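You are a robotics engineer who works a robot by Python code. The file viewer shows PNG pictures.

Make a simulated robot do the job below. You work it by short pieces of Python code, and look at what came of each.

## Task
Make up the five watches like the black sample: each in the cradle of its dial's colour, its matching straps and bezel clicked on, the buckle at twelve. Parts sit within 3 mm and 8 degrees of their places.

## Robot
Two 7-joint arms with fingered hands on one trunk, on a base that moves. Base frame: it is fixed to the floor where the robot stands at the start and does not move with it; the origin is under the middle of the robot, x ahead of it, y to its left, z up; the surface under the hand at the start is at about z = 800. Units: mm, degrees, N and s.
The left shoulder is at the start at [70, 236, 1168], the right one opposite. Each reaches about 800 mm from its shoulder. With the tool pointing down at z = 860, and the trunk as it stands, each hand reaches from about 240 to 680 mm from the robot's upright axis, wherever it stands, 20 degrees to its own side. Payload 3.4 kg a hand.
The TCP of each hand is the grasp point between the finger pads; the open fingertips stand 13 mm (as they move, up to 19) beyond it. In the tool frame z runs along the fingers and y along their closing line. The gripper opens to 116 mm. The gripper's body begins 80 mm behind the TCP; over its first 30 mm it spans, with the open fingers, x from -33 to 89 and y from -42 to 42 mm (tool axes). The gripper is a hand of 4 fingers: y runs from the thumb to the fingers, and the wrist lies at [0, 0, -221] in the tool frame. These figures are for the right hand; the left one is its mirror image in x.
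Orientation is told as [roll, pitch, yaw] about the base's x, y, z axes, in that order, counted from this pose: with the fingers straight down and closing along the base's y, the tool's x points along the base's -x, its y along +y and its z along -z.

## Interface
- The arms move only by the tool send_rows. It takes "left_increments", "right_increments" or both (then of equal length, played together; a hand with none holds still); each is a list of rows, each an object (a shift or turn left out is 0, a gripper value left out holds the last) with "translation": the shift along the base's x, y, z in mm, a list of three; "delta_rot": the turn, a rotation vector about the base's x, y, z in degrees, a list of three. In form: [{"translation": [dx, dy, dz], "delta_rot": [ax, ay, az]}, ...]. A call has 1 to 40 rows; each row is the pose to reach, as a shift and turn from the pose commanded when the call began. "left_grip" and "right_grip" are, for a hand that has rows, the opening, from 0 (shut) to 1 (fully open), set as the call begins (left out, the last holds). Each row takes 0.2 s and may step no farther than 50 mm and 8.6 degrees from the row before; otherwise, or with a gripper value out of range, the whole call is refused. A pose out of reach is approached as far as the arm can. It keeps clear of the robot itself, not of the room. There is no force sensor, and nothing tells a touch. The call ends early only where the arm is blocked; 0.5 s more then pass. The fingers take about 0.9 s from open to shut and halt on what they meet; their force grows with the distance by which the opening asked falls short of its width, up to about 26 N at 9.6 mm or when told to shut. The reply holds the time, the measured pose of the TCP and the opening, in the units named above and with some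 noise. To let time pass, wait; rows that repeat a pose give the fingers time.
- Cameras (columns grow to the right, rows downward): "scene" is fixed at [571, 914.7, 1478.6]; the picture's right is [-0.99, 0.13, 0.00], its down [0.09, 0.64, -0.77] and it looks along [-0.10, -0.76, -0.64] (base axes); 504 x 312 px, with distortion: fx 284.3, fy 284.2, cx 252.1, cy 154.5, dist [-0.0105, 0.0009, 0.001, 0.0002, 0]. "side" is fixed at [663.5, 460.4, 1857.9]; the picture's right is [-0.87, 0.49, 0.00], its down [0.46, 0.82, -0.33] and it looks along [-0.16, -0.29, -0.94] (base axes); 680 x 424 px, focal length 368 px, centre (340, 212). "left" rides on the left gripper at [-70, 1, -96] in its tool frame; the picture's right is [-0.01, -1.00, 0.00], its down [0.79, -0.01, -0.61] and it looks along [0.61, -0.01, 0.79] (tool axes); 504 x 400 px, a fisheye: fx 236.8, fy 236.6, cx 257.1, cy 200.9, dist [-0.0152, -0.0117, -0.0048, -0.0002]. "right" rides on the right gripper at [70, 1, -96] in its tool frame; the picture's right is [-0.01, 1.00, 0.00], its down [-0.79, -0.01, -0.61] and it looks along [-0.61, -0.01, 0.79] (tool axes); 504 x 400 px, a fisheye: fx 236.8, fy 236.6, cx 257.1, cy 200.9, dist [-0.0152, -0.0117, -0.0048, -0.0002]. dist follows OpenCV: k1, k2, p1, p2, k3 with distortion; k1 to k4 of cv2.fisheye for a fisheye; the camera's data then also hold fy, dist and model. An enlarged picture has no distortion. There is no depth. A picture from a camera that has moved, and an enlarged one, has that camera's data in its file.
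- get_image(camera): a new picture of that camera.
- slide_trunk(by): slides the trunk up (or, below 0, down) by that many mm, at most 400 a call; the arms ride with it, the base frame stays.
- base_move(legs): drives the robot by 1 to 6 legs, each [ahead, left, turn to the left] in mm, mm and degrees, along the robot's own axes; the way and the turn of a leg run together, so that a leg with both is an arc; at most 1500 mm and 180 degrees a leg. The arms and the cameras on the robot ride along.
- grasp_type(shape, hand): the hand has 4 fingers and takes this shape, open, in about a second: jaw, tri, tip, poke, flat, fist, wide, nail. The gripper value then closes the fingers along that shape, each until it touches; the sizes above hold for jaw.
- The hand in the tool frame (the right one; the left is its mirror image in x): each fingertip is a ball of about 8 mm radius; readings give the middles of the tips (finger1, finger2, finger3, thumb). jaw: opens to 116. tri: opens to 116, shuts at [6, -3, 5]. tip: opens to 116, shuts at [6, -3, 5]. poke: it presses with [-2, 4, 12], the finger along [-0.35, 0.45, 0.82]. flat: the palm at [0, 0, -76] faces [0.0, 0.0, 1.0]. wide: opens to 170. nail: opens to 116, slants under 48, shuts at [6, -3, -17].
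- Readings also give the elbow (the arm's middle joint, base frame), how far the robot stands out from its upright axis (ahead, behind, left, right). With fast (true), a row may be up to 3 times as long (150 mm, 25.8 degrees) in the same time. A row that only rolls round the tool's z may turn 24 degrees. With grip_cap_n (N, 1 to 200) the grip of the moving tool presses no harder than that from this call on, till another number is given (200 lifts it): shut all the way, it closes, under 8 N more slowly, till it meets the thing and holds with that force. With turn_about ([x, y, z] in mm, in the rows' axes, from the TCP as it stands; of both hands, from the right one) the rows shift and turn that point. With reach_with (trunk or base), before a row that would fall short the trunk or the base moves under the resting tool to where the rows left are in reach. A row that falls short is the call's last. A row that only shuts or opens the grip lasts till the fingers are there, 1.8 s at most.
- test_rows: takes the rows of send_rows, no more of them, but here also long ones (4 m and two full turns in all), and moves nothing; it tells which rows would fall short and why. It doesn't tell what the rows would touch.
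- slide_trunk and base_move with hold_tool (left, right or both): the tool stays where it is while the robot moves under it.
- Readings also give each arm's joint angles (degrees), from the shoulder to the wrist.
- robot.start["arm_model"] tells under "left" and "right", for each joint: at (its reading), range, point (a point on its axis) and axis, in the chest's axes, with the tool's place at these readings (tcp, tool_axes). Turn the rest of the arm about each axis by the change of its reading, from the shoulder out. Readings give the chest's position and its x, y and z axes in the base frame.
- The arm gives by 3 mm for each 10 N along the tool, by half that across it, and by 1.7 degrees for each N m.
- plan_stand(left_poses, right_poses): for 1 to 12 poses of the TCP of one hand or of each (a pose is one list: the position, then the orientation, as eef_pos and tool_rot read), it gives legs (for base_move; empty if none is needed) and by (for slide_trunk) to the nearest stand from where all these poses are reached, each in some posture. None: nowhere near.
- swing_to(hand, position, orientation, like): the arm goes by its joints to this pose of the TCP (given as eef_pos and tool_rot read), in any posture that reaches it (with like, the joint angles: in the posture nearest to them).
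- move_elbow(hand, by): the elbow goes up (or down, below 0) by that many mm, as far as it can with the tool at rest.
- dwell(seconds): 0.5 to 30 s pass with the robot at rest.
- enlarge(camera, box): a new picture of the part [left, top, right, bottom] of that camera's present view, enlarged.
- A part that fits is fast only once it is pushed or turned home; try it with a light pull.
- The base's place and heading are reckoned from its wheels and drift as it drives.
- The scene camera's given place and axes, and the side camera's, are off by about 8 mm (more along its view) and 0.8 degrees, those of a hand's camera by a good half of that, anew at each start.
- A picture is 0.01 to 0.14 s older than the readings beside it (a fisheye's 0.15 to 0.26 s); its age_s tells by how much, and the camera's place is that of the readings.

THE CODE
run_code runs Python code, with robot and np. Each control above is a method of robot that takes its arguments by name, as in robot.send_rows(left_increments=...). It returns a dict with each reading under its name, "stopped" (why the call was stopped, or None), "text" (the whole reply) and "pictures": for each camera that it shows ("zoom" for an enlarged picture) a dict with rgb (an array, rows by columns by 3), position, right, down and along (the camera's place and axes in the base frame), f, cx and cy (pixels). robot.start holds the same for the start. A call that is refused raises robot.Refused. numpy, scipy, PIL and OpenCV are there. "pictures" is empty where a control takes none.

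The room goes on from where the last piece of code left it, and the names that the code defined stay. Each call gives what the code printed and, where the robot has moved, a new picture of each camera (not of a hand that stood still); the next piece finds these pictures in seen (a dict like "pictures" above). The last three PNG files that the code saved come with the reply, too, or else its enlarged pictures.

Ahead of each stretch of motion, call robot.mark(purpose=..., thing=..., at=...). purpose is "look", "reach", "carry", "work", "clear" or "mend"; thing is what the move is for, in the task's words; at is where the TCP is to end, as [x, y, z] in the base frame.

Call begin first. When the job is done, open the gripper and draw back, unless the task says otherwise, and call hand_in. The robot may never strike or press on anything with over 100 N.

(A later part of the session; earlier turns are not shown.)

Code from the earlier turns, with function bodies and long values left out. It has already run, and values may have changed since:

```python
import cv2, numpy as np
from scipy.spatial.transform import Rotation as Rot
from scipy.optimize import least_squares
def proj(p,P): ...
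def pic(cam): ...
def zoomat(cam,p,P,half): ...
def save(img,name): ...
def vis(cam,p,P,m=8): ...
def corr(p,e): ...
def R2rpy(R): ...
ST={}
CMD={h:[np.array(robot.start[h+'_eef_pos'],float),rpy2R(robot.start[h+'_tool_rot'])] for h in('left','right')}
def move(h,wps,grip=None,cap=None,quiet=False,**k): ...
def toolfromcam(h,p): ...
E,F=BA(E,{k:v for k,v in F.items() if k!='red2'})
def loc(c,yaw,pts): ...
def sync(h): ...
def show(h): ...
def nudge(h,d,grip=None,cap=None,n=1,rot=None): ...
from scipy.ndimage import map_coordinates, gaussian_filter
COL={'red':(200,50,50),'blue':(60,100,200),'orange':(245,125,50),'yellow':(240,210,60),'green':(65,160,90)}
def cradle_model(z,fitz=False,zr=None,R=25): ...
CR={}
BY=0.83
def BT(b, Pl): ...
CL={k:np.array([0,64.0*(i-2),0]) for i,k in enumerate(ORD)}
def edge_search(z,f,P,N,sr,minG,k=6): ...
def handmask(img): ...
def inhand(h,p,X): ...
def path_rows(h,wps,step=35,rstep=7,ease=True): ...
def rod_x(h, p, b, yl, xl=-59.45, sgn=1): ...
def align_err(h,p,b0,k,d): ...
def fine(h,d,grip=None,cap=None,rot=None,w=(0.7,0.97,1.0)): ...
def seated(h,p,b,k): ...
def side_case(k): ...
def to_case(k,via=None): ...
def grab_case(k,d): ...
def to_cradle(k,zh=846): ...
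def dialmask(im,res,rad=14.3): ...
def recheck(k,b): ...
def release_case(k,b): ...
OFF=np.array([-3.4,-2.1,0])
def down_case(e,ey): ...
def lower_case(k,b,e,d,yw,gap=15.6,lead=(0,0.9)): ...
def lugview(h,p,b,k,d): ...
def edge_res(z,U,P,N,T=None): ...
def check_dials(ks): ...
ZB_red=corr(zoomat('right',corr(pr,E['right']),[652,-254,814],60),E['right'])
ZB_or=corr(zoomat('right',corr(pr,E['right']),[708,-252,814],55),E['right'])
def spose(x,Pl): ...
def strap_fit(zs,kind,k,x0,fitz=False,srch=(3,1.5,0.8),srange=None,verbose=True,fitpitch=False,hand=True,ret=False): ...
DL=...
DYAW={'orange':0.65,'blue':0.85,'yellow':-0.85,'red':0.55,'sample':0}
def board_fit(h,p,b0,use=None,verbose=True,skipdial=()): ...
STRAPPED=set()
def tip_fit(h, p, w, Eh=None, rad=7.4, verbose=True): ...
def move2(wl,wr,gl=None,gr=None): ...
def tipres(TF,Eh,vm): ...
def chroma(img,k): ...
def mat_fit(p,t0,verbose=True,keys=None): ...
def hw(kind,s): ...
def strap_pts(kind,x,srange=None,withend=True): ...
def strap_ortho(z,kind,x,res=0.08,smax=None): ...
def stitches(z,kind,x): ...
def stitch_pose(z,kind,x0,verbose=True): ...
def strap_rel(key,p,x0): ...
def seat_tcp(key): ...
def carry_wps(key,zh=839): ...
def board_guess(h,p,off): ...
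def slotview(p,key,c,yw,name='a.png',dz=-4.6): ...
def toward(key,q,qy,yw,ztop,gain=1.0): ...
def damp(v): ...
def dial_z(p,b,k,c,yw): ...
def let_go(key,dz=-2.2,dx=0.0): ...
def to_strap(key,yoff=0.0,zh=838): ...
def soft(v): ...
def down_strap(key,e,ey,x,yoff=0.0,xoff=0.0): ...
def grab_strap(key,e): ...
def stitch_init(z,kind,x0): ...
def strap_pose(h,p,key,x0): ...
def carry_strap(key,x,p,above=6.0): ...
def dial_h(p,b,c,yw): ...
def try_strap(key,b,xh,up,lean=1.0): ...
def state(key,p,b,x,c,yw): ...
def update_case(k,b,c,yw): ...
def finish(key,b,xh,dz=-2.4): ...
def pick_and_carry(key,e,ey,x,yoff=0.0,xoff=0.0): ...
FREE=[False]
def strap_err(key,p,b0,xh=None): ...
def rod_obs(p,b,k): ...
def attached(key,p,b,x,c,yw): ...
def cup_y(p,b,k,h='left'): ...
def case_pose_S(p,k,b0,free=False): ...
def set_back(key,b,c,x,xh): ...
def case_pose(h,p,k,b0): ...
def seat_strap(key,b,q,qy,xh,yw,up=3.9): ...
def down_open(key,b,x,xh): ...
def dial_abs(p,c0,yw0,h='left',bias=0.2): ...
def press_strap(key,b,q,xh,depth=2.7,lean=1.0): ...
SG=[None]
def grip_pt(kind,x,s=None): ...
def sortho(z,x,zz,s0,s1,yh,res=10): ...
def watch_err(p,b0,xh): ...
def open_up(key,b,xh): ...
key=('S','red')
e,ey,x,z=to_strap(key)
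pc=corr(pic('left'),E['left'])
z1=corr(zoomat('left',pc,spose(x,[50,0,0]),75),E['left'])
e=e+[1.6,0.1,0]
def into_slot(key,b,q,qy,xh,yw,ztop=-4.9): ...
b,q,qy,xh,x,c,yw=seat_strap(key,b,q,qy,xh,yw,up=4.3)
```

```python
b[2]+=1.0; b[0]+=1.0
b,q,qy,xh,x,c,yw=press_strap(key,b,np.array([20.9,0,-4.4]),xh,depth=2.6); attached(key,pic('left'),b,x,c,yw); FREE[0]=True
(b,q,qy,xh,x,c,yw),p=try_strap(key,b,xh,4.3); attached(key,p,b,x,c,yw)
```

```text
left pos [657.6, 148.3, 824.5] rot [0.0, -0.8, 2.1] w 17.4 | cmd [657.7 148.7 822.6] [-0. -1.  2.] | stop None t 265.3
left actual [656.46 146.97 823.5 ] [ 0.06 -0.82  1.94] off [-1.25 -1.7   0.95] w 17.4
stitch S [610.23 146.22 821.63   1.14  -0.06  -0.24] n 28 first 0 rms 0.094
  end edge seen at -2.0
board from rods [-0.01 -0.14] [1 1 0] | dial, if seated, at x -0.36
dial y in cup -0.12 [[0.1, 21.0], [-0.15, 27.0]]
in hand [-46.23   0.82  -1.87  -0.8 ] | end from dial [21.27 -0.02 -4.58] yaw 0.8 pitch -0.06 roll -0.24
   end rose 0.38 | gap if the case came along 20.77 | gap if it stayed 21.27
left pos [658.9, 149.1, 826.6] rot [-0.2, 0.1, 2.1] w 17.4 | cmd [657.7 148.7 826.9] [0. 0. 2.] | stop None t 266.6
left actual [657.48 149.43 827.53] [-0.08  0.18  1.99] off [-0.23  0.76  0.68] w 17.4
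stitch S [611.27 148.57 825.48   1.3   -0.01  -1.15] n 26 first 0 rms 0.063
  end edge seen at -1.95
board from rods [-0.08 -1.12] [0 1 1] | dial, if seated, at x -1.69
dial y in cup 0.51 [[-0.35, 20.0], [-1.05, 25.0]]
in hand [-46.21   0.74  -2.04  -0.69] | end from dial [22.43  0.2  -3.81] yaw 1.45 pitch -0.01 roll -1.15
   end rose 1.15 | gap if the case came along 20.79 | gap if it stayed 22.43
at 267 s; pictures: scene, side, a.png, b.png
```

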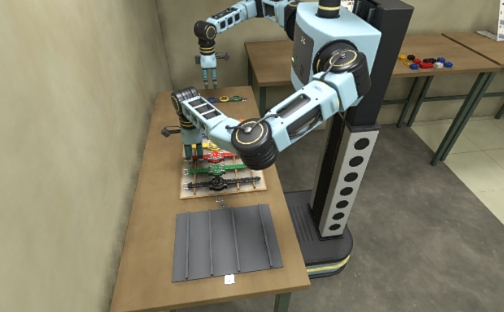

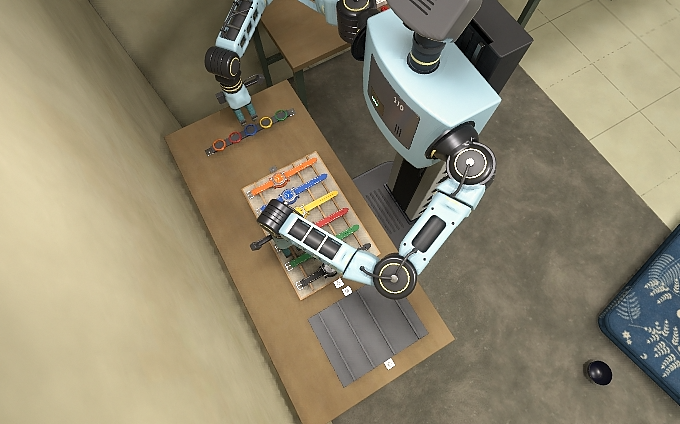

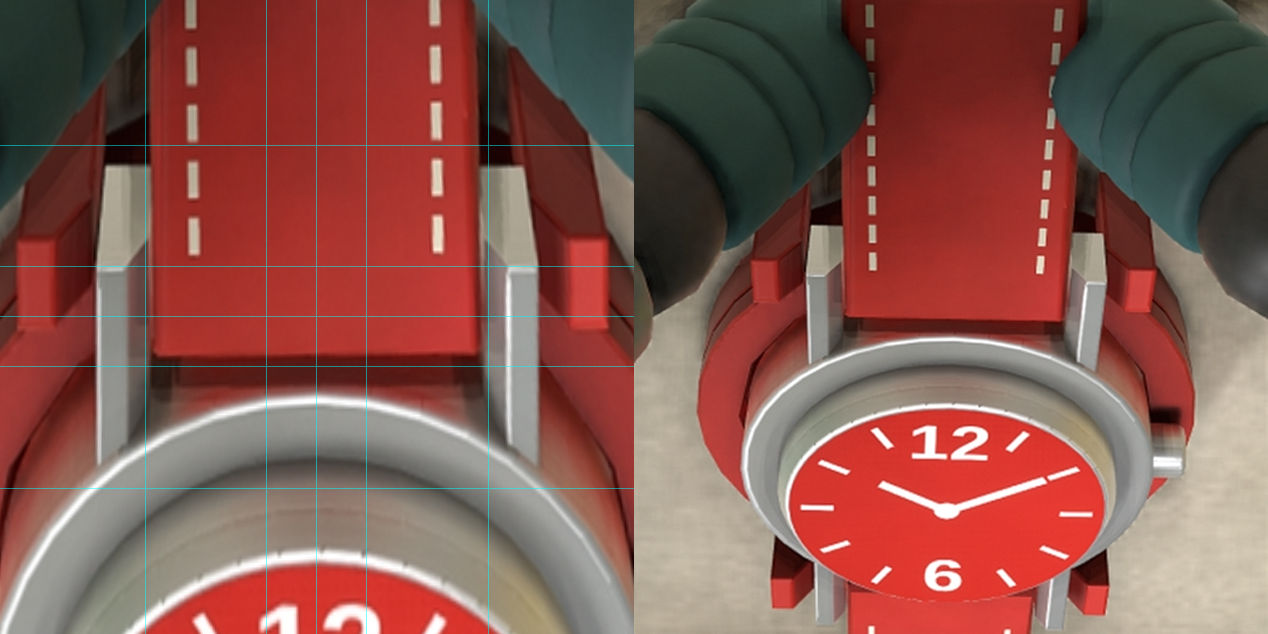

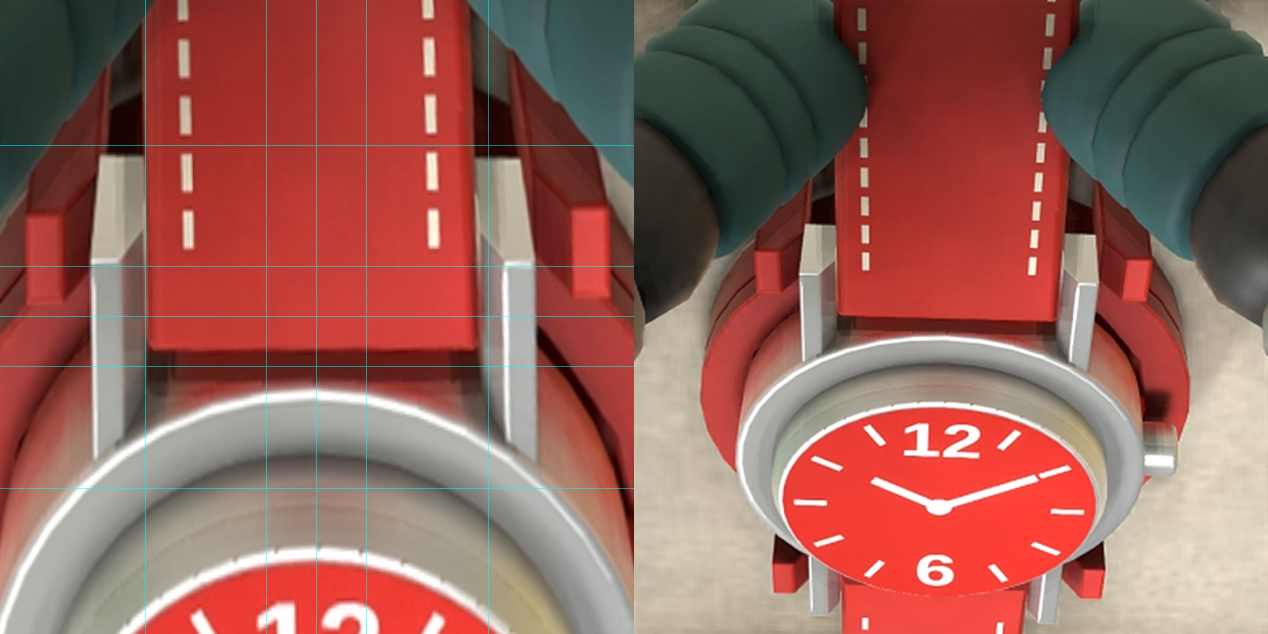

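```python
robot.mark(purpose='clear',thing='red buckle strap',at=[657.7,148.4,860.])
r=fine('left',[0,-0.35,-2.4],w=(0.8,1.0)); FREE[0]=False; w_=open_up(key,b,xh)
```

```text
left pos [658.5, 148.7, 825.8] rot [-0.1, 0.1, 2.1] w 17.4 | cmd [657.7 148.3 824.5] [0. 0. 2.] | stop None t 267.3
left pos [658.7, 148.6, 825.5] rot [-0.1, 0.1, 2.1] w 28.9 | cmd [657.7 148.3 824.5] [0. 0. 2.] | stop None t 268.4
[[-18.4, 22.0, 5.2], [18.3, 22.8, 3.8], [19.4, -21.7, 3.9], [-18.6, -22.3, 3.7]]
stitch S [611.29 148.13 823.36   1.12   0.02   0.03] n 28 first 0 rms 0.01
  end edge seen at -2.05
board from rods [0.11 0.22] [1 1 1] | dial, if seated, at x 0.04
dial y in cup 0.05 [[0.05, 23.0], [-0.4, 28.0]]
in hand [-46.74   0.7   -1.72  -0.87] | end from dial [20.56 -0.11 -5.07] yaw 0.63 pitch 0.02 roll 0.03
   end rose -0.11 | gap if the case came along 20.71 | gap if it stayed 20.56
red dial now [ 0.04 64.05 10.9 ] -0.48
at 268 s; pictures: scene, left, side, a.png
```

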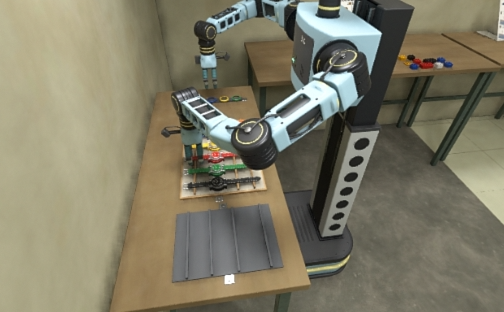

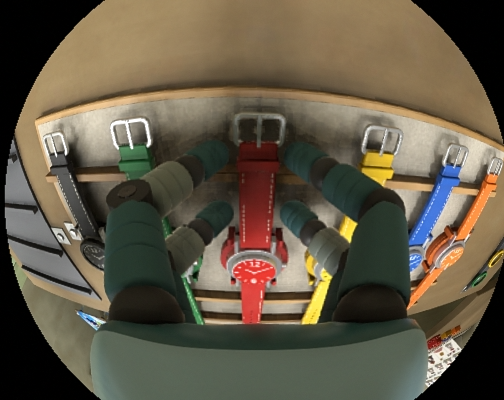

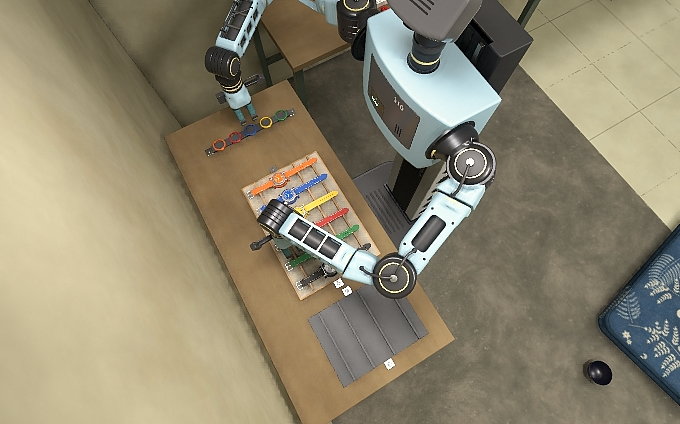

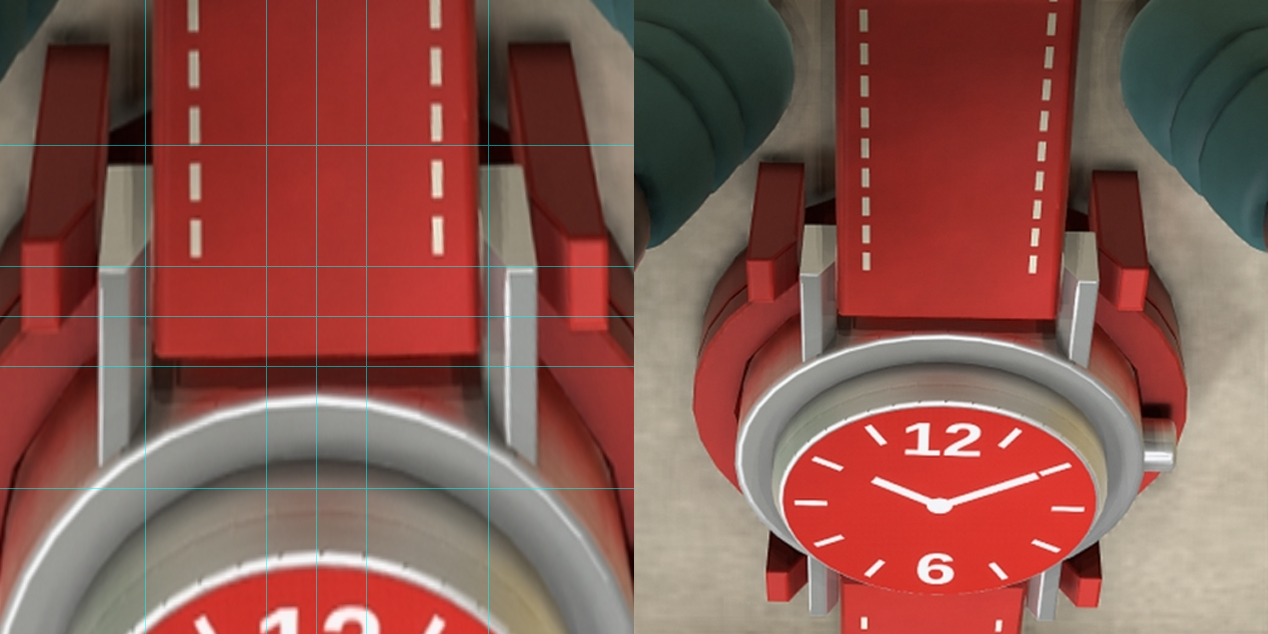

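```python
BZ={'green':np.array([486,-253.5,814.3]),'yellow':np.array([542,-253,814.3]),'blue':np.array([598,-252,814.3]),'red':np.array([654,-251.5,814.3]),'orange':np.array([710,-250.5,814.3])}
p=pic('right'); pc=corr(p,E['right']); save(p['rgb'],'a.png')
ims=[]
for k in BZ:
    if vis('right',pc,BZ[k]+OFF,22): ims.append(zoomat('right',pc,BZ[k]+OFF,42)['rgb']); print(k)
save(np.concatenate(ims[:3],1),'b.png')
save(np.concatenate([ZB_red['rgb'],ZB_or['rgb']],1),'c.png')
```

```text
yellow
blue
red
orange
at 268 s; pictures: a.png, b.png, c.png
```

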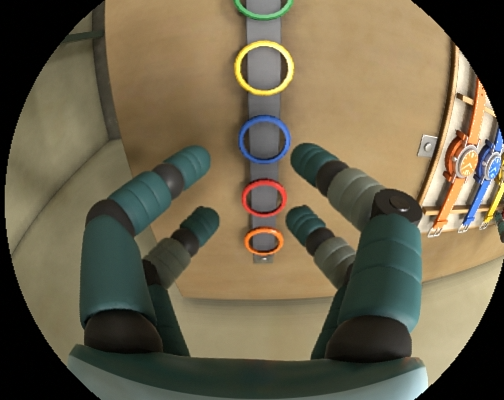

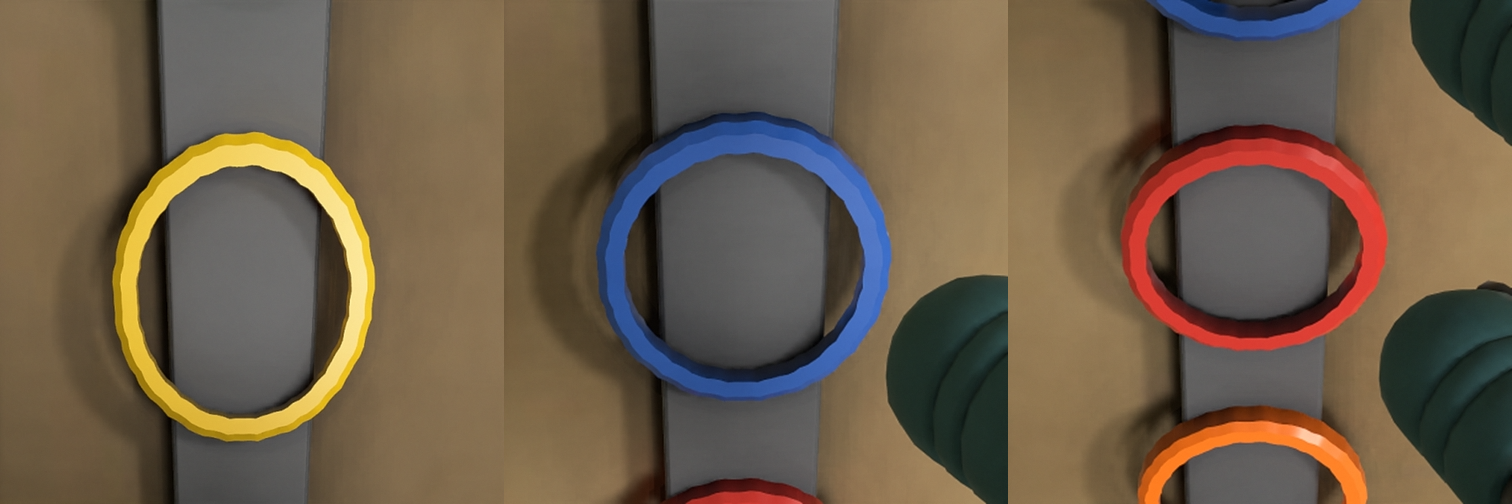

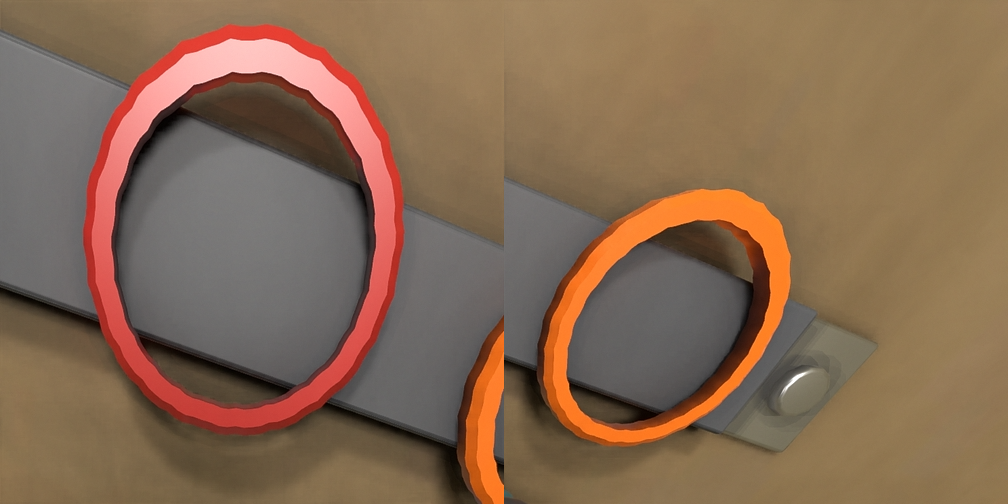

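```python
print(COL)
A_=np.radians(np.arange(0,360,2.5)); NR=np.stack([np.cos(A_),np.sin(A_),0*A_],1)
def ring_pts(x,o,g):
    # silhouette of the ring as seen from o. x=(cx,cy,ztop,pitch,roll); g=(ri,rt,ro,hc,H)
    ri,rt,ro,hc,H=g; R=Rot.from_euler('xy',[x[4],x[3]],degrees=True); ol=R.inv().apply(o-x[:3]); out=[]
    t=(NR@ol)  # camera's reach along each normal
    cand=[(ro,-H),(ro,-hc),(rt,0)]
    sl=np.stack([(r-t)/(ol[2]-z) for r,z in cand]); j=sl.argmax(0); Po=np.array([[cand[i][0]*n[0],cand[i][0]*n[1],cand[i][1]] for i,n in zip(j,NR)])
    cand=[(ri,0),(ri,-H)]
    sl=np.stack([(r-t)/(ol[2]-z) for r,z in cand]); ji=sl.argmin(0); Pi=np.array([[cand[i][0]*n[0],cand[i][0]*n[1],cand[i][1]] for i,n in zip(ji,NR)])
    return x[:3]+R.apply(np.vstack([Po,Pi])),R.apply(np.vstack([NR,-NR])),np.r_[j,3+ji]
def ring_edges(z,f,x,g,sr,hm=None,minG=0.15):
    P,N,ty=ring_pts(x,np.array(z['position']),g); U,ok=edge_search(z,f,P,N,sr,minG)
    if hm is not None: ij=np.clip(U.astype(int),0,503); ok&=hm[ij[:,1],ij[:,0]]==0
    return U,ok
G0=np.array([16.2,18.8,20.0,1.2,4.5])
p=pic('right'); pc=corr(p,E['right']); P,R=toolfromcam('right',p); print(P-CMD['right'][0])
obs=[]
for k in['yellow','blue','red']:
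    z=corr(zoomat('right',pc,BZ[k]+OFF,42),E['right']); f=gaussian_filter(chroma(z['rgb'],k),0.8); x=np.r_[BZ[k]+OFF,0,0]
    for sr in(4,2,1):
        U,ok=ring_edges(z,f,x,G0,sr,minG=0.1)
        def res(y):
            P,N,ty=ring_pts(np.r_[y,x[2:]],np.array(z['position']),G0); return edge_res(z,U,P,N)[ok]
        s=least_squares(res,x[:2],loss='soft_l1',f_scale=0.3); x[:2]=s.x
    obs.append((k,z,f,x,U,ok)); print(k,x.round(2),ok.sum(),np.sqrt(np.mean(s.fun**2)).round(3))
obs2=[]
for k,zz in(('red',ZB_red),('orange',ZB_or)): print(k,np.round(zz['position'],1))
def resall(y):
    g=np.r_[y[0],y[1],20.0,y[2],y[3]]; r=[]
    for i,(k,z,f,x,U,ok) in enumerate(obs):
        P,N,ty=ring_pts(np.r_[y[5+2*i:7+2*i],y[4],0,0],np.array(z['position']),g); r.append(edge_res(z,U,P,N)[ok])
    return np.concatenate(r+[[(y[1]-18.8)*0.3,(y[2]-1.2)*0.3]])
s=least_squares(resall,np.r_[16.2,18.8,1.2,4.5,814.3,np.concatenate([o_[3][:2] for o_ in obs])],loss='soft_l1',f_scale=0.2); print(s.x.round(2),np.sqrt(np.mean(s.fun**2)))
g=np.r_[s.x[0],s.x[1],20,s.x[2],s.x[3]]; T_=[]
for i,(k,z,f,x,U,ok) in enumerate(obs):
    P,N,ty=ring_pts(np.r_[s.x[5+2*i:7+2*i],s.x[4],0,0],np.array(z['position']),g); im=z['rgb'].copy()
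    for u,v in proj(z,P): cv2.circle(im,(int(u),int(v)),1,(0,255,255),-1)
    for u,v in proj(z,np.r_[s.x[5+2*i:7+2*i],s.x[4]]+NR[::2]*g[1]): cv2.circle(im,(int(u),int(v)),1,(255,0,255),-1)
    T_.append(im)
save(np.hstack(T_),'a.png')
```

```text
{'red': (200, 50, 50), 'blue': (60, 100, 200), 'orange': (245, 125, 50), 'yellow': (240, 210, 60), 'green': (65, 160, 90), 'sample': (60, 60, 60)}
[ 1.177 -1.331 -1.098]
yellow [ 539.38 -255.78  814.3     0.      0.  ] 262 0.357
blue [ 595.3  -255.05  814.3     0.      0.  ] 250 0.281
red [ 651.26 -254.33  814.3     0.      0.  ] 259 0.306
red [ 649.3 -255.3  906.6]
orange [ 649.3 -255.3  906.6]
[  16.17   18.77    1.67    4.15  817.17  539.2  -255.85  594.16 -255.13  649.15 -254.45] 0.18727590072662484
at 268 s; pictures: a.png
```

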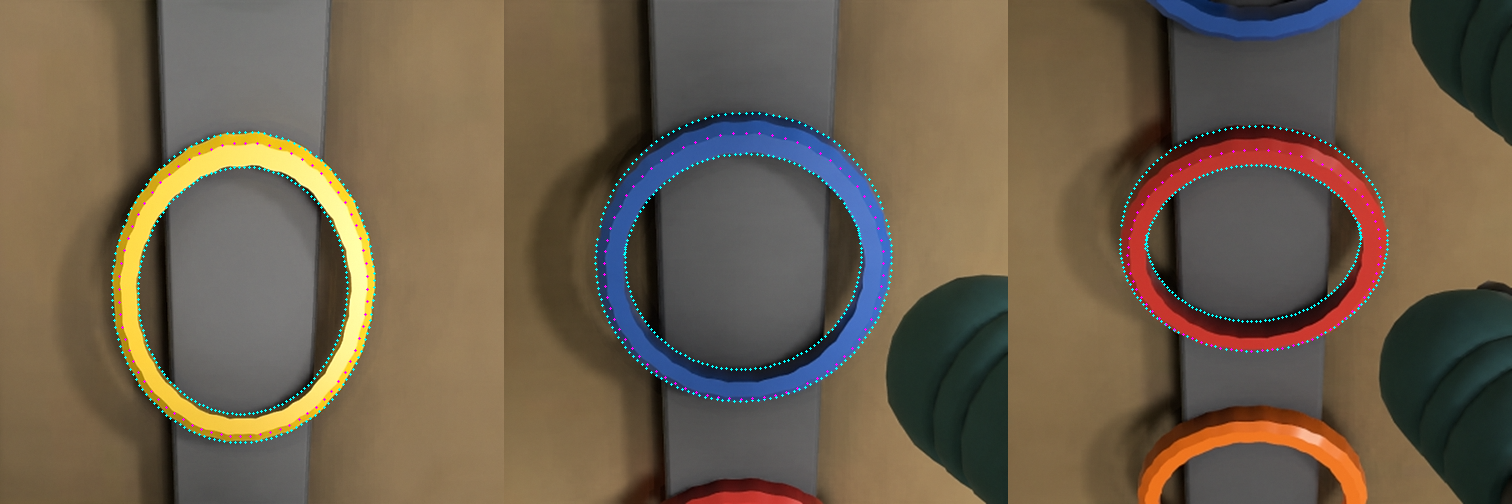

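```python
GR=np.array([16.47,19.1,20.37,1.7,4.22])
def ring_fit(p,k,x0,tilt=False,srs=(3.5,2,1.0),verbose=True):
    pc=corr(p,E['right']); o=np.array(pc['position']); x=np.zeros(5); x[:len(x0)]=x0
    d=np.linalg.norm(x[:3]-o); z=corr(zoomat('right',pc,x[:3]-[0,0,2],max(42,237*27/d)),E['right']); f=gaussian_filter(chroma(z['rgb'],k),0.8)
    hm=cv2.dilate(handmask(z['rgb']).astype(np.uint8),np.ones((13,13),np.uint8)); x00=x.copy()
    for sr in srs:
        U,ok=ring_edges(z,f,x,GR,sr,hm,0.1)
        def res(y):
            P,N,ty=ring_pts(y,o,GR); return np.r_[edge_res(z,U,P,N)[ok],(y[3:]-x00[3:])*(0.05 if tilt else 10)]
        s=least_squares(res,x,loss='soft_l1' if sr>1.5 else 'cauchy',f_scale=0.25); x=s.x
    inl=np.abs(s.fun[:-2])<0.45; P,R=toolfromcam('right',p); xh=inhand('right',p,x[:3])
    if verbose: print('ring',k,x.round(2),'n',inl.sum(),'/',ok.sum(),'rms',np.sqrt(np.mean(s.fun[:-2][inl]**2)).round(3),'| from TCP',xh.round(2))
    return x,xh,z
def ring_show(z,x):
    im=z['rgb'].copy(); P,N,ty=ring_pts(x,np.array(z['position']),GR)
    for u,v in proj(z,P[::2]): cv2.circle(im,(int(u),int(v)),1,(0,255,255),-1)
    return im
for i,k in enumerate(['yellow','blue','red']):
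    x,xh,z=ring_fit(p,k,BZ[k]+OFF)
P=CMD['left'][0]
wl=[(P+[0,0,16],None,9),(P+[-4,8,45],None,24),(np.array([570,520,905.]),(0,0,0),45)]
rows,Pn,Rn=path_rows('left',wl); print(robot.test_rows(left_increments=rows)['text'][:200])
```

```text
ring yellow [ 539.45 -255.78  814.74   -0.      0.  ] n 287 / 287 rms 0.164 | from TCP [-53.64   8.17 -74.16]
ring blue [ 595.52 -255.02  814.03   -0.01    0.  ] n 256 / 272 rms 0.186 | from TCP [  2.44   8.29 -74.87]
ring red [ 651.18 -254.38  814.55   -0.01    0.  ] n 275 / 278 rms 0.164 | from TCP [ 58.1    8.28 -74.35]
every row is in reach
left fingertips at the last pose, as now bent (base frame): [[589.0, 542.0, 900.0], [551.0, 542.0, 901.0], [551.0, 498.0, 901.0], [588.0, 498.0, 900.0]]
at 268 s; pictures: scene, side, 1596_zoom.png, 1597_zoom.png, 1598_zoom.png
```

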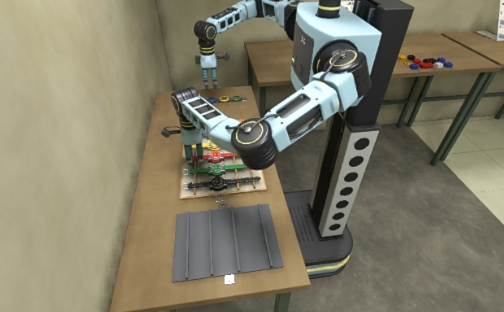

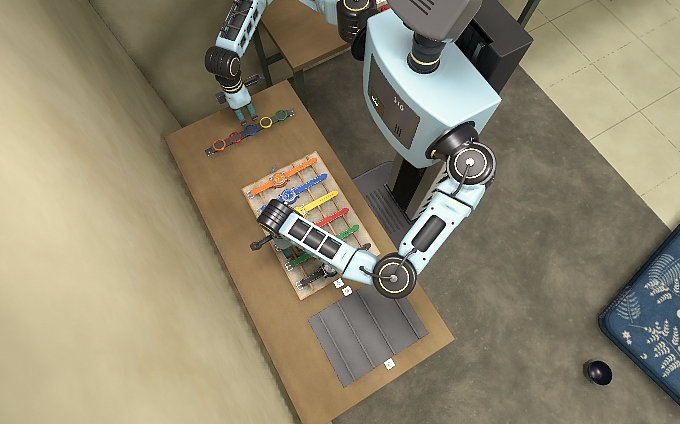

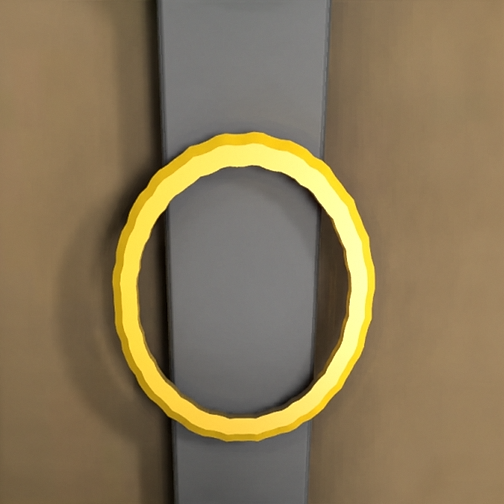

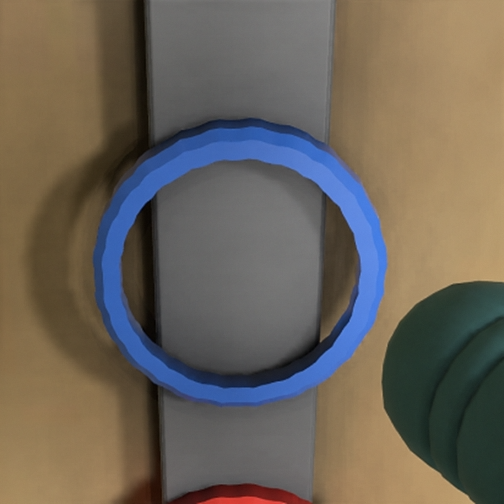

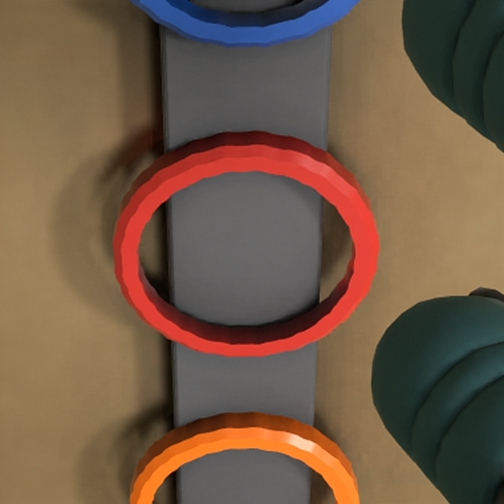

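```python
robot.mark(purpose='clear',thing='red buckle strap',at=[570.,520.,905.])
r=move('left',wl)
BZC={'green':np.array([482.8,-255.6]),'yellow':np.array([538.7,-254.8]),'blue':np.array([594.7,-254.1]),'red':np.array([650.6,-253.4]),'orange':np.array([706.6,-252.7])}
k='blue'; T=BZC[k]
robot.mark(purpose='reach',thing='blue bezel',at=[float(T[0]),float(T[1]),819.])
r=move('right',[(np.r_[T,850],None,22),(np.r_[T,834],None,9)],grip=37)
p=show('right'); P,R=toolfromcam('right',p); x,xh,z=ring_fit(p,k,np.r_[T+(P-CMD['right'][0])[:2]*0.7,814.5]); save(ring_show(z,x),'a.png')
ring_fit(p,k,x,tilt=True); print(ST['right_fingertips'] if 'right_fingertips' in ST else '')
```

```text
left pos [571.5, 520.5, 905.8] rot [0.1, -0.1, 0.0] w 29.4 | cmd [570. 520. 905.] [0. 0. 0.] | stop None t 272.5
right pos [594.7, -253.5, 832.2] rot [-0.2, 0.1, 0.7] w 36.8 | cmd [ 594.7 -254.1  834. ] [0.  0.  0.8] | stop None t 274.0
right actual [ 595.4  -253.74  833.5 ] [-0.03  0.01  0.83] off [ 0.7   0.36 -0.5 ] w 36.8
ring blue [ 595.6  -253.8   813.94   -0.01   -0.  ] n 227 / 237 rms 0.191 | from TCP [  0.2   -0.06 -19.55]
ring blue [ 596.23 -253.83  812.62   -1.34    0.43] n 219 / 234 rms 0.178 | from TCP [  0.83  -0.1  -20.87]
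[[19.2, 26.3, 5.2], [-18.7, 26.3, 5.4], [-19.2, -26.7, 3.5], [18.1, -25.9, 3.6]]
at 274 s; pictures: scene, right, left, side, a.png
```

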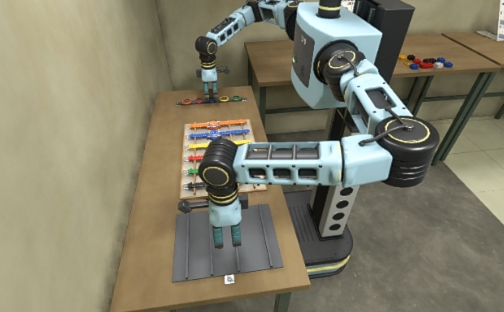

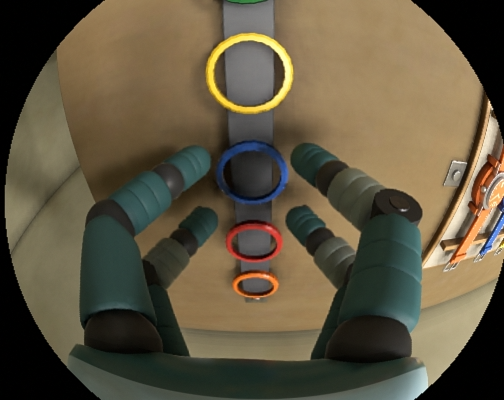

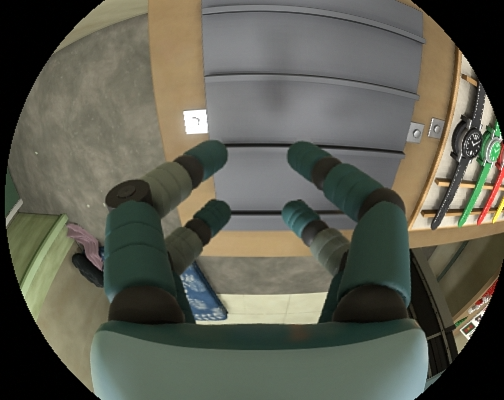

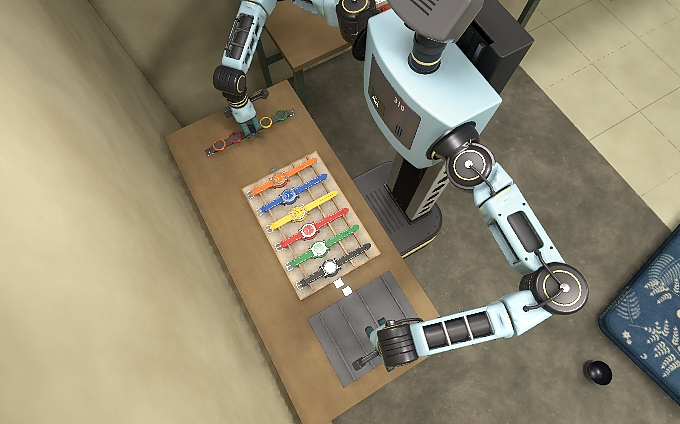

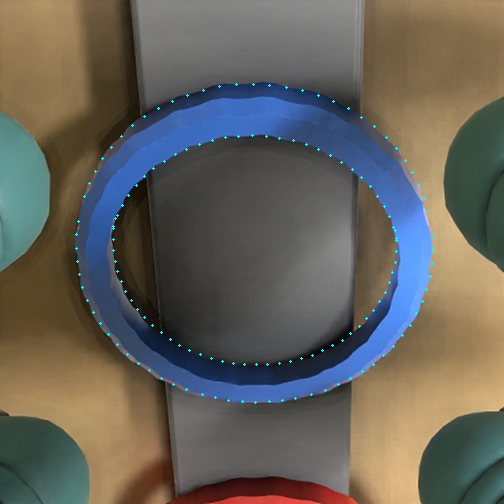

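```python
T_=[]
for kk in['yellow','red','orange']:
    x2,xh2,z2=ring_fit(p,kk,np.r_[BZC[kk]+[0.8,0.3],814]); ring_fit(p,kk,x2,tilt=True); T_.append(ring_show(z2,x2))
save(np.hstack(T_),'a.png')
zz=corr(zoomat('right',corr(p,E['right']),x[:3],42),E['right']); save(cv2.resize(zz['rgb'],None,fx=2,fy=2,interpolation=cv2.INTER_CUBIC),'b.png')
```

```text
ring yellow [ 539.61 -254.84  814.46   -0.     -0.  ] n 275 / 287 rms 0.167 | from TCP [-55.8   -0.29 -19.04]
ring yellow [ 539.41 -254.8   814.28   -2.35   -0.41] n 278 / 287 rms 0.167 | from TCP [-56.    -0.25 -19.22]
ring red [ 651.16 -253.05  814.4    -0.     -0.  ] n 273 / 281 rms 0.175 | from TCP [ 55.76  -0.11 -19.1 ]
ring red [ 651.31 -253.04  814.24   -0.15    0.01] n 276 / 282 rms 0.182 | from TCP [ 55.92  -0.11 -19.25]
ring orange [ 705.96 -252.14  815.15    0.02    0.  ] n 215 / 249 rms 0.223 | from TCP [110.58   0.01 -18.35]
ring orange [ 705.46 -252.15  815.5     0.58   -0.06] n 215 / 243 rms 0.191 | from TCP [110.08   0.   -17.99]
at 274 s; pictures: a.png, b.png
```

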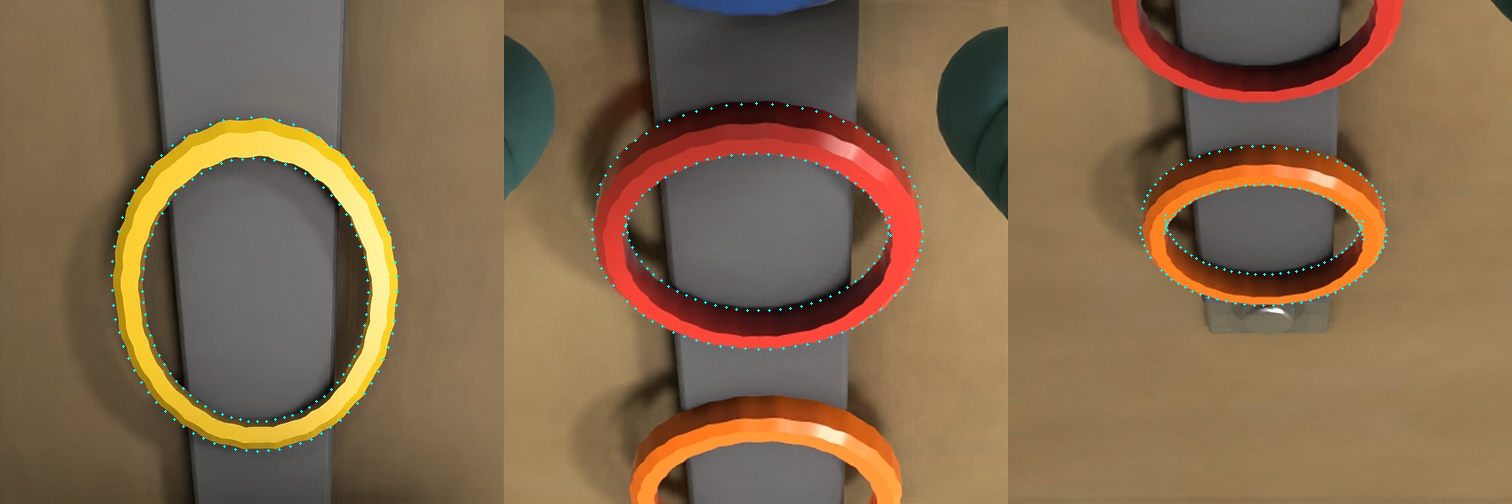

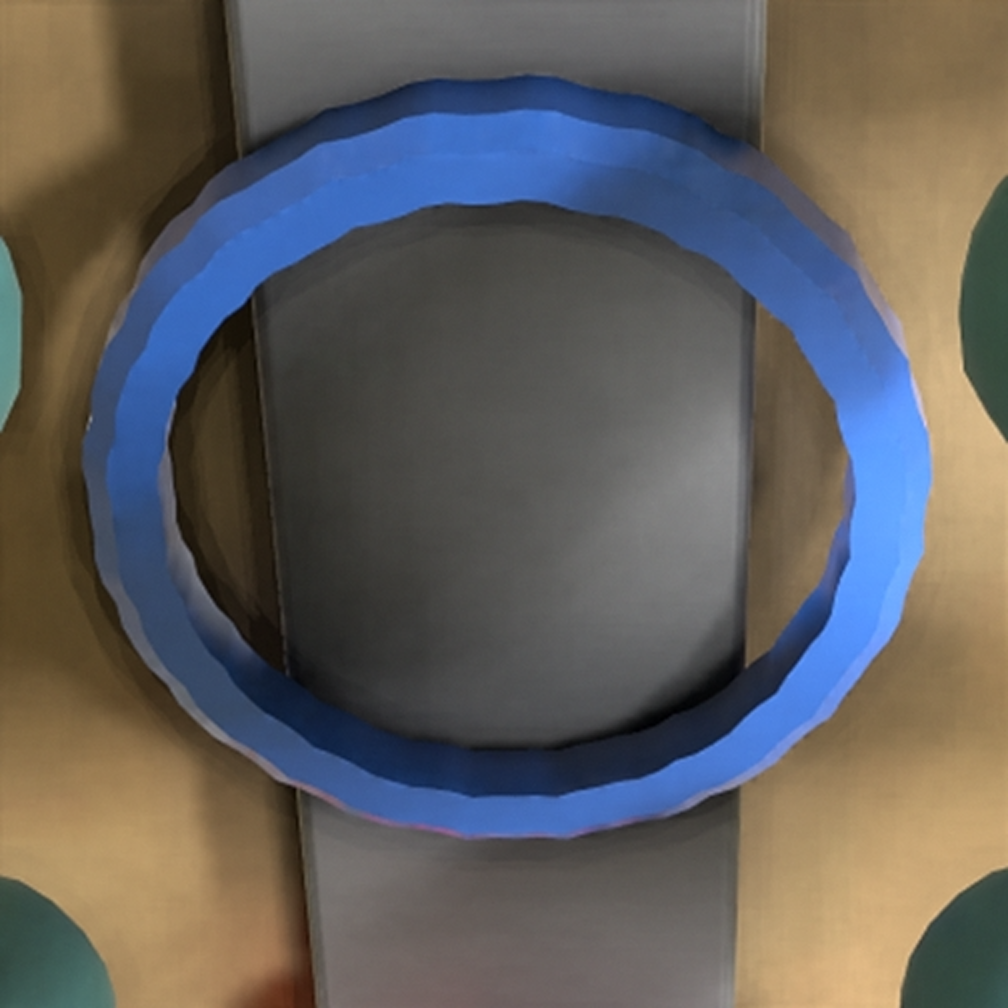

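```python
def down_ring(k,xh,x,gap=4.3):
    P=CMD['right'][0]; v=np.r_[soft(xh[:2]),0]; dz=xh[2]+gap
    r=move('right',[(P+v+[0,0,dz*0.55],None,7),(P+v+[0,0,dz],None,4.5)])
    p=show('right'); x,xh,z=ring_fit(p,k,x[:3]); save(ring_show(z,x),'a.png'); return x,xh,p
xh[2]=-19.3
x,xh,p=down_ring(k,xh,x); ring_fit(p,'yellow',np.r_[x[:3]-[56,0.8,0]]); ring_fit(p,'red',np.r_[x[:3]+[56,0.8,0]]); print(ST['right_fingertips'])
```

```text
right pos [595.7, -253.3, 818.1] rot [-0.2, 0.1, 0.7] w 36.8 | cmd [ 594.8 -254.1  819. ] [0.  0.  0.8] | stop None t 275.4
right actual [ 595.64 -254.23  818.15] [0.   0.04 0.71] off [ 0.85 -0.1  -0.85] w 36.8
ring blue [ 594.83 -254.79  813.86   -0.     -0.  ] n 221 / 231 rms 0.182 | from TCP [-0.82 -0.55 -4.29]
ring yellow [ 538.8  -255.68  814.51   -0.      0.  ] n 266 / 284 rms 0.16 | from TCP [-56.86  -0.75  -3.64]
ring red [ 650.32 -254.04  814.34    0.     -0.  ] n 266 / 280 rms 0.175 | from TCP [54.68 -0.49 -3.8 ]
[[19.2, 26.3, 5.2], [-18.7, 26.3, 5.4], [-19.2, -26.7, 3.5], [18.1, -25.9, 3.6]]
at 275 s; pictures: scene, right, side, a.png
```

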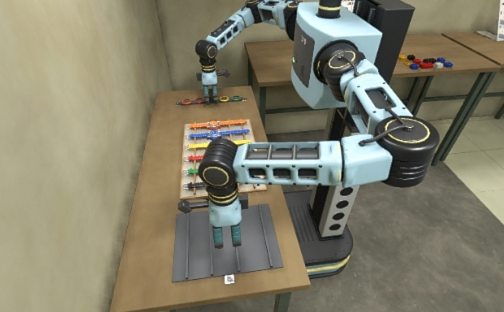

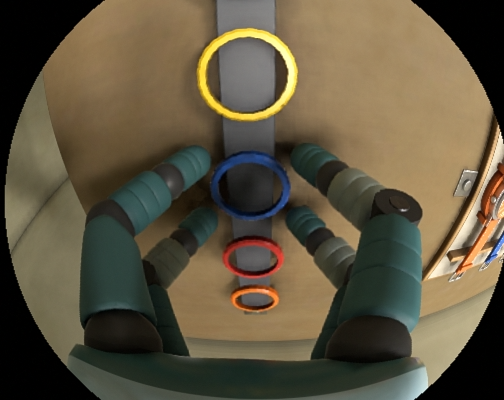

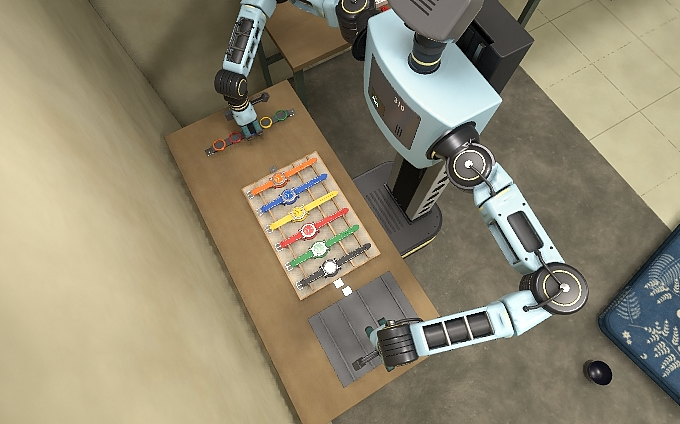

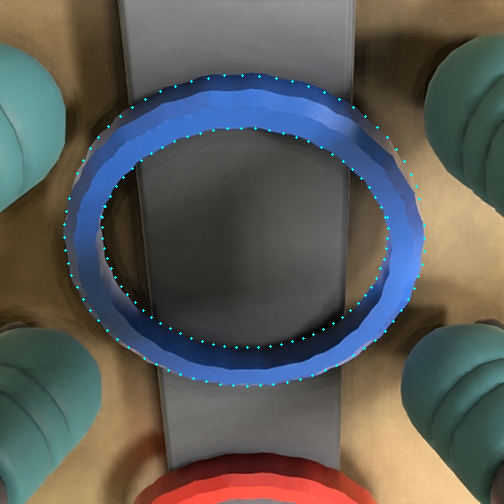

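```python
r=nudge('right',[-0.45,-0.3,0.0],grip=0,cap=7,n=1); print(r['right_fingertips'])
p=pic('right'); x,xh,z=ring_fit(p,k,x[:3]); x2,_,_=ring_fit(p,k,x,tilt=True); save(ring_show(z,x),'a.png'); ring_fit(p,'yellow',np.r_[x[:3]-[56,0.8,0]]); ring_fit(p,'red',np.r_[x[:3]+[56,0.8,0]])
```

```text
right pos [594.9, -253.2, 818.6] rot [-0.2, 0.1, 0.6] w 21.1 | cmd [ 594.3 -254.4  819. ] [0.  0.  0.8] | stop None t 276.6
[[19.2, 17.1, 4.0], [-18.5, 18.6, 3.2], [-20.1, -18.4, 4.3], [19.5, -15.9, 3.9]]
ring blue [ 595.65 -253.33  814.16   -0.     -0.  ] n 192 / 193 rms 0.16 | from TCP [-0.12  0.23 -3.78]
ring blue [ 595.6  -253.3   814.26    0.02   -0.36] n 188 / 191 rms 0.153 | from TCP [-0.18  0.26 -3.67]
ring yellow [ 540.   -254.73  814.88   -0.     -0.  ] n 264 / 284 rms 0.152 | from TCP [-55.79  -0.53  -3.06]
ring red [ 651.77 -253.2   814.21    0.01   -0.  ] n 270 / 280 rms 0.182 | from TCP [55.99 -0.29 -3.72]
at 277 s; pictures: scene, right, side, a.png
```

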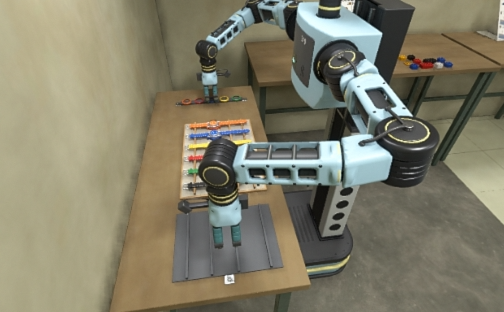

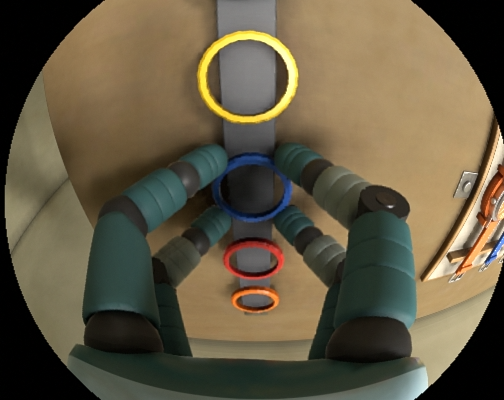

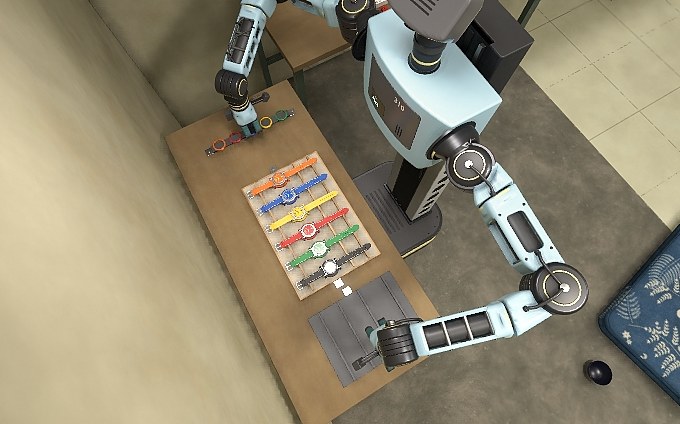

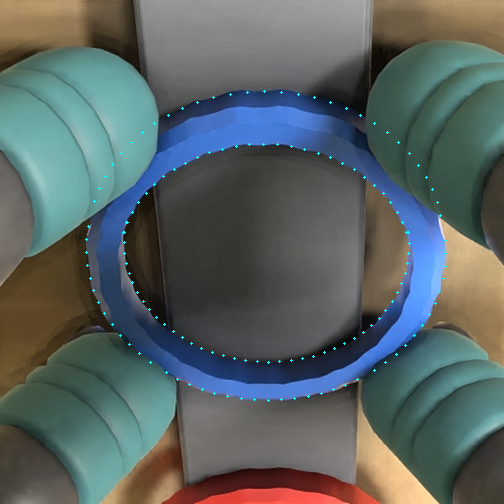

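```python
print(DL,CL,DYAW)
def carry_ring(k,xh,above=7.6,off=(0,0)):
    P=CMD['right'][0]; c=loc(CR['yellow'],BY,[DL[k][0],DL[k][1],0]); T=loc(c,BY,-xh*[1,1,0])+OFF+[off[0],off[1],0]; T[2]=829.1-xh[2]+above; u=(T-P)*[1,1,0]; u/=np.linalg.norm(u)
    robot.mark(purpose='carry',thing=k+' bezel',at=[float(T[0]),float(T[1]),833.])
    wps=[(P+[0,0,12],None,7),(np.r_[P[:2]+12*u[:2],857],None,22),(np.r_[T[:2]-14*u[:2],863],(0,0,BY),44),(np.r_[T[:2],855],None,14),(T,None,6)]
    r=move('right',wps); return show('right')
XH=xh.copy(); p=carry_ring(k,XH); P,R=toolfromcam('right',p)
pc=corr(p,E['right']); z=corr(zoomat('right',pc,P+[2,0,-8],62),E['right']); save(cv2.resize(z['rgb'],None,fx=2,fy=2,interpolation=cv2.INTER_CUBIC),'a.png')
```

```text
{'orange': array([  -0.35 , -127.905,   10.9  ]), 'blue': array([ -0.313, -64.091,  10.9  ]), 'yellow': array([ 0.1,  0. , 10.9]), 'red': array([ 0.037, 64.049, 10.9  ]), 'sample': array([  0. , 192. ,  10.9]), 'green': array([ -0.3  , 128.379,  10.9  ])} {'orange': array([   0., -128.,    0.]), 'blue': array([  0., -64.,   0.]), 'yellow': array([0., 0., 0.]), 'red': array([ 0., 64.,  0.]), 'green': array([  0., 128.,   0.])} {'orange': np.float64(0.7345922405708833), 'blue': np.float64(0.5000000000000001), 'yellow': -0.35, 'red': np.float64(-0.48240798293623377), 'sample': 0, 'green': np.float64(0.19999999999999996)}
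right pos [590.5, 19.2, 839.7] rot [-0.2, 0.1, 0.7] w 21.2 | cmd [590.8  19.2 840.5] [0.  0.  0.8] | stop None t 280.9
right actual [592.49  20.06 839.64] [-0.01  0.13  0.81] off [ 1.69  0.81 -0.83] w 21.2
at 281 s; pictures: scene, right, side, a.png
```

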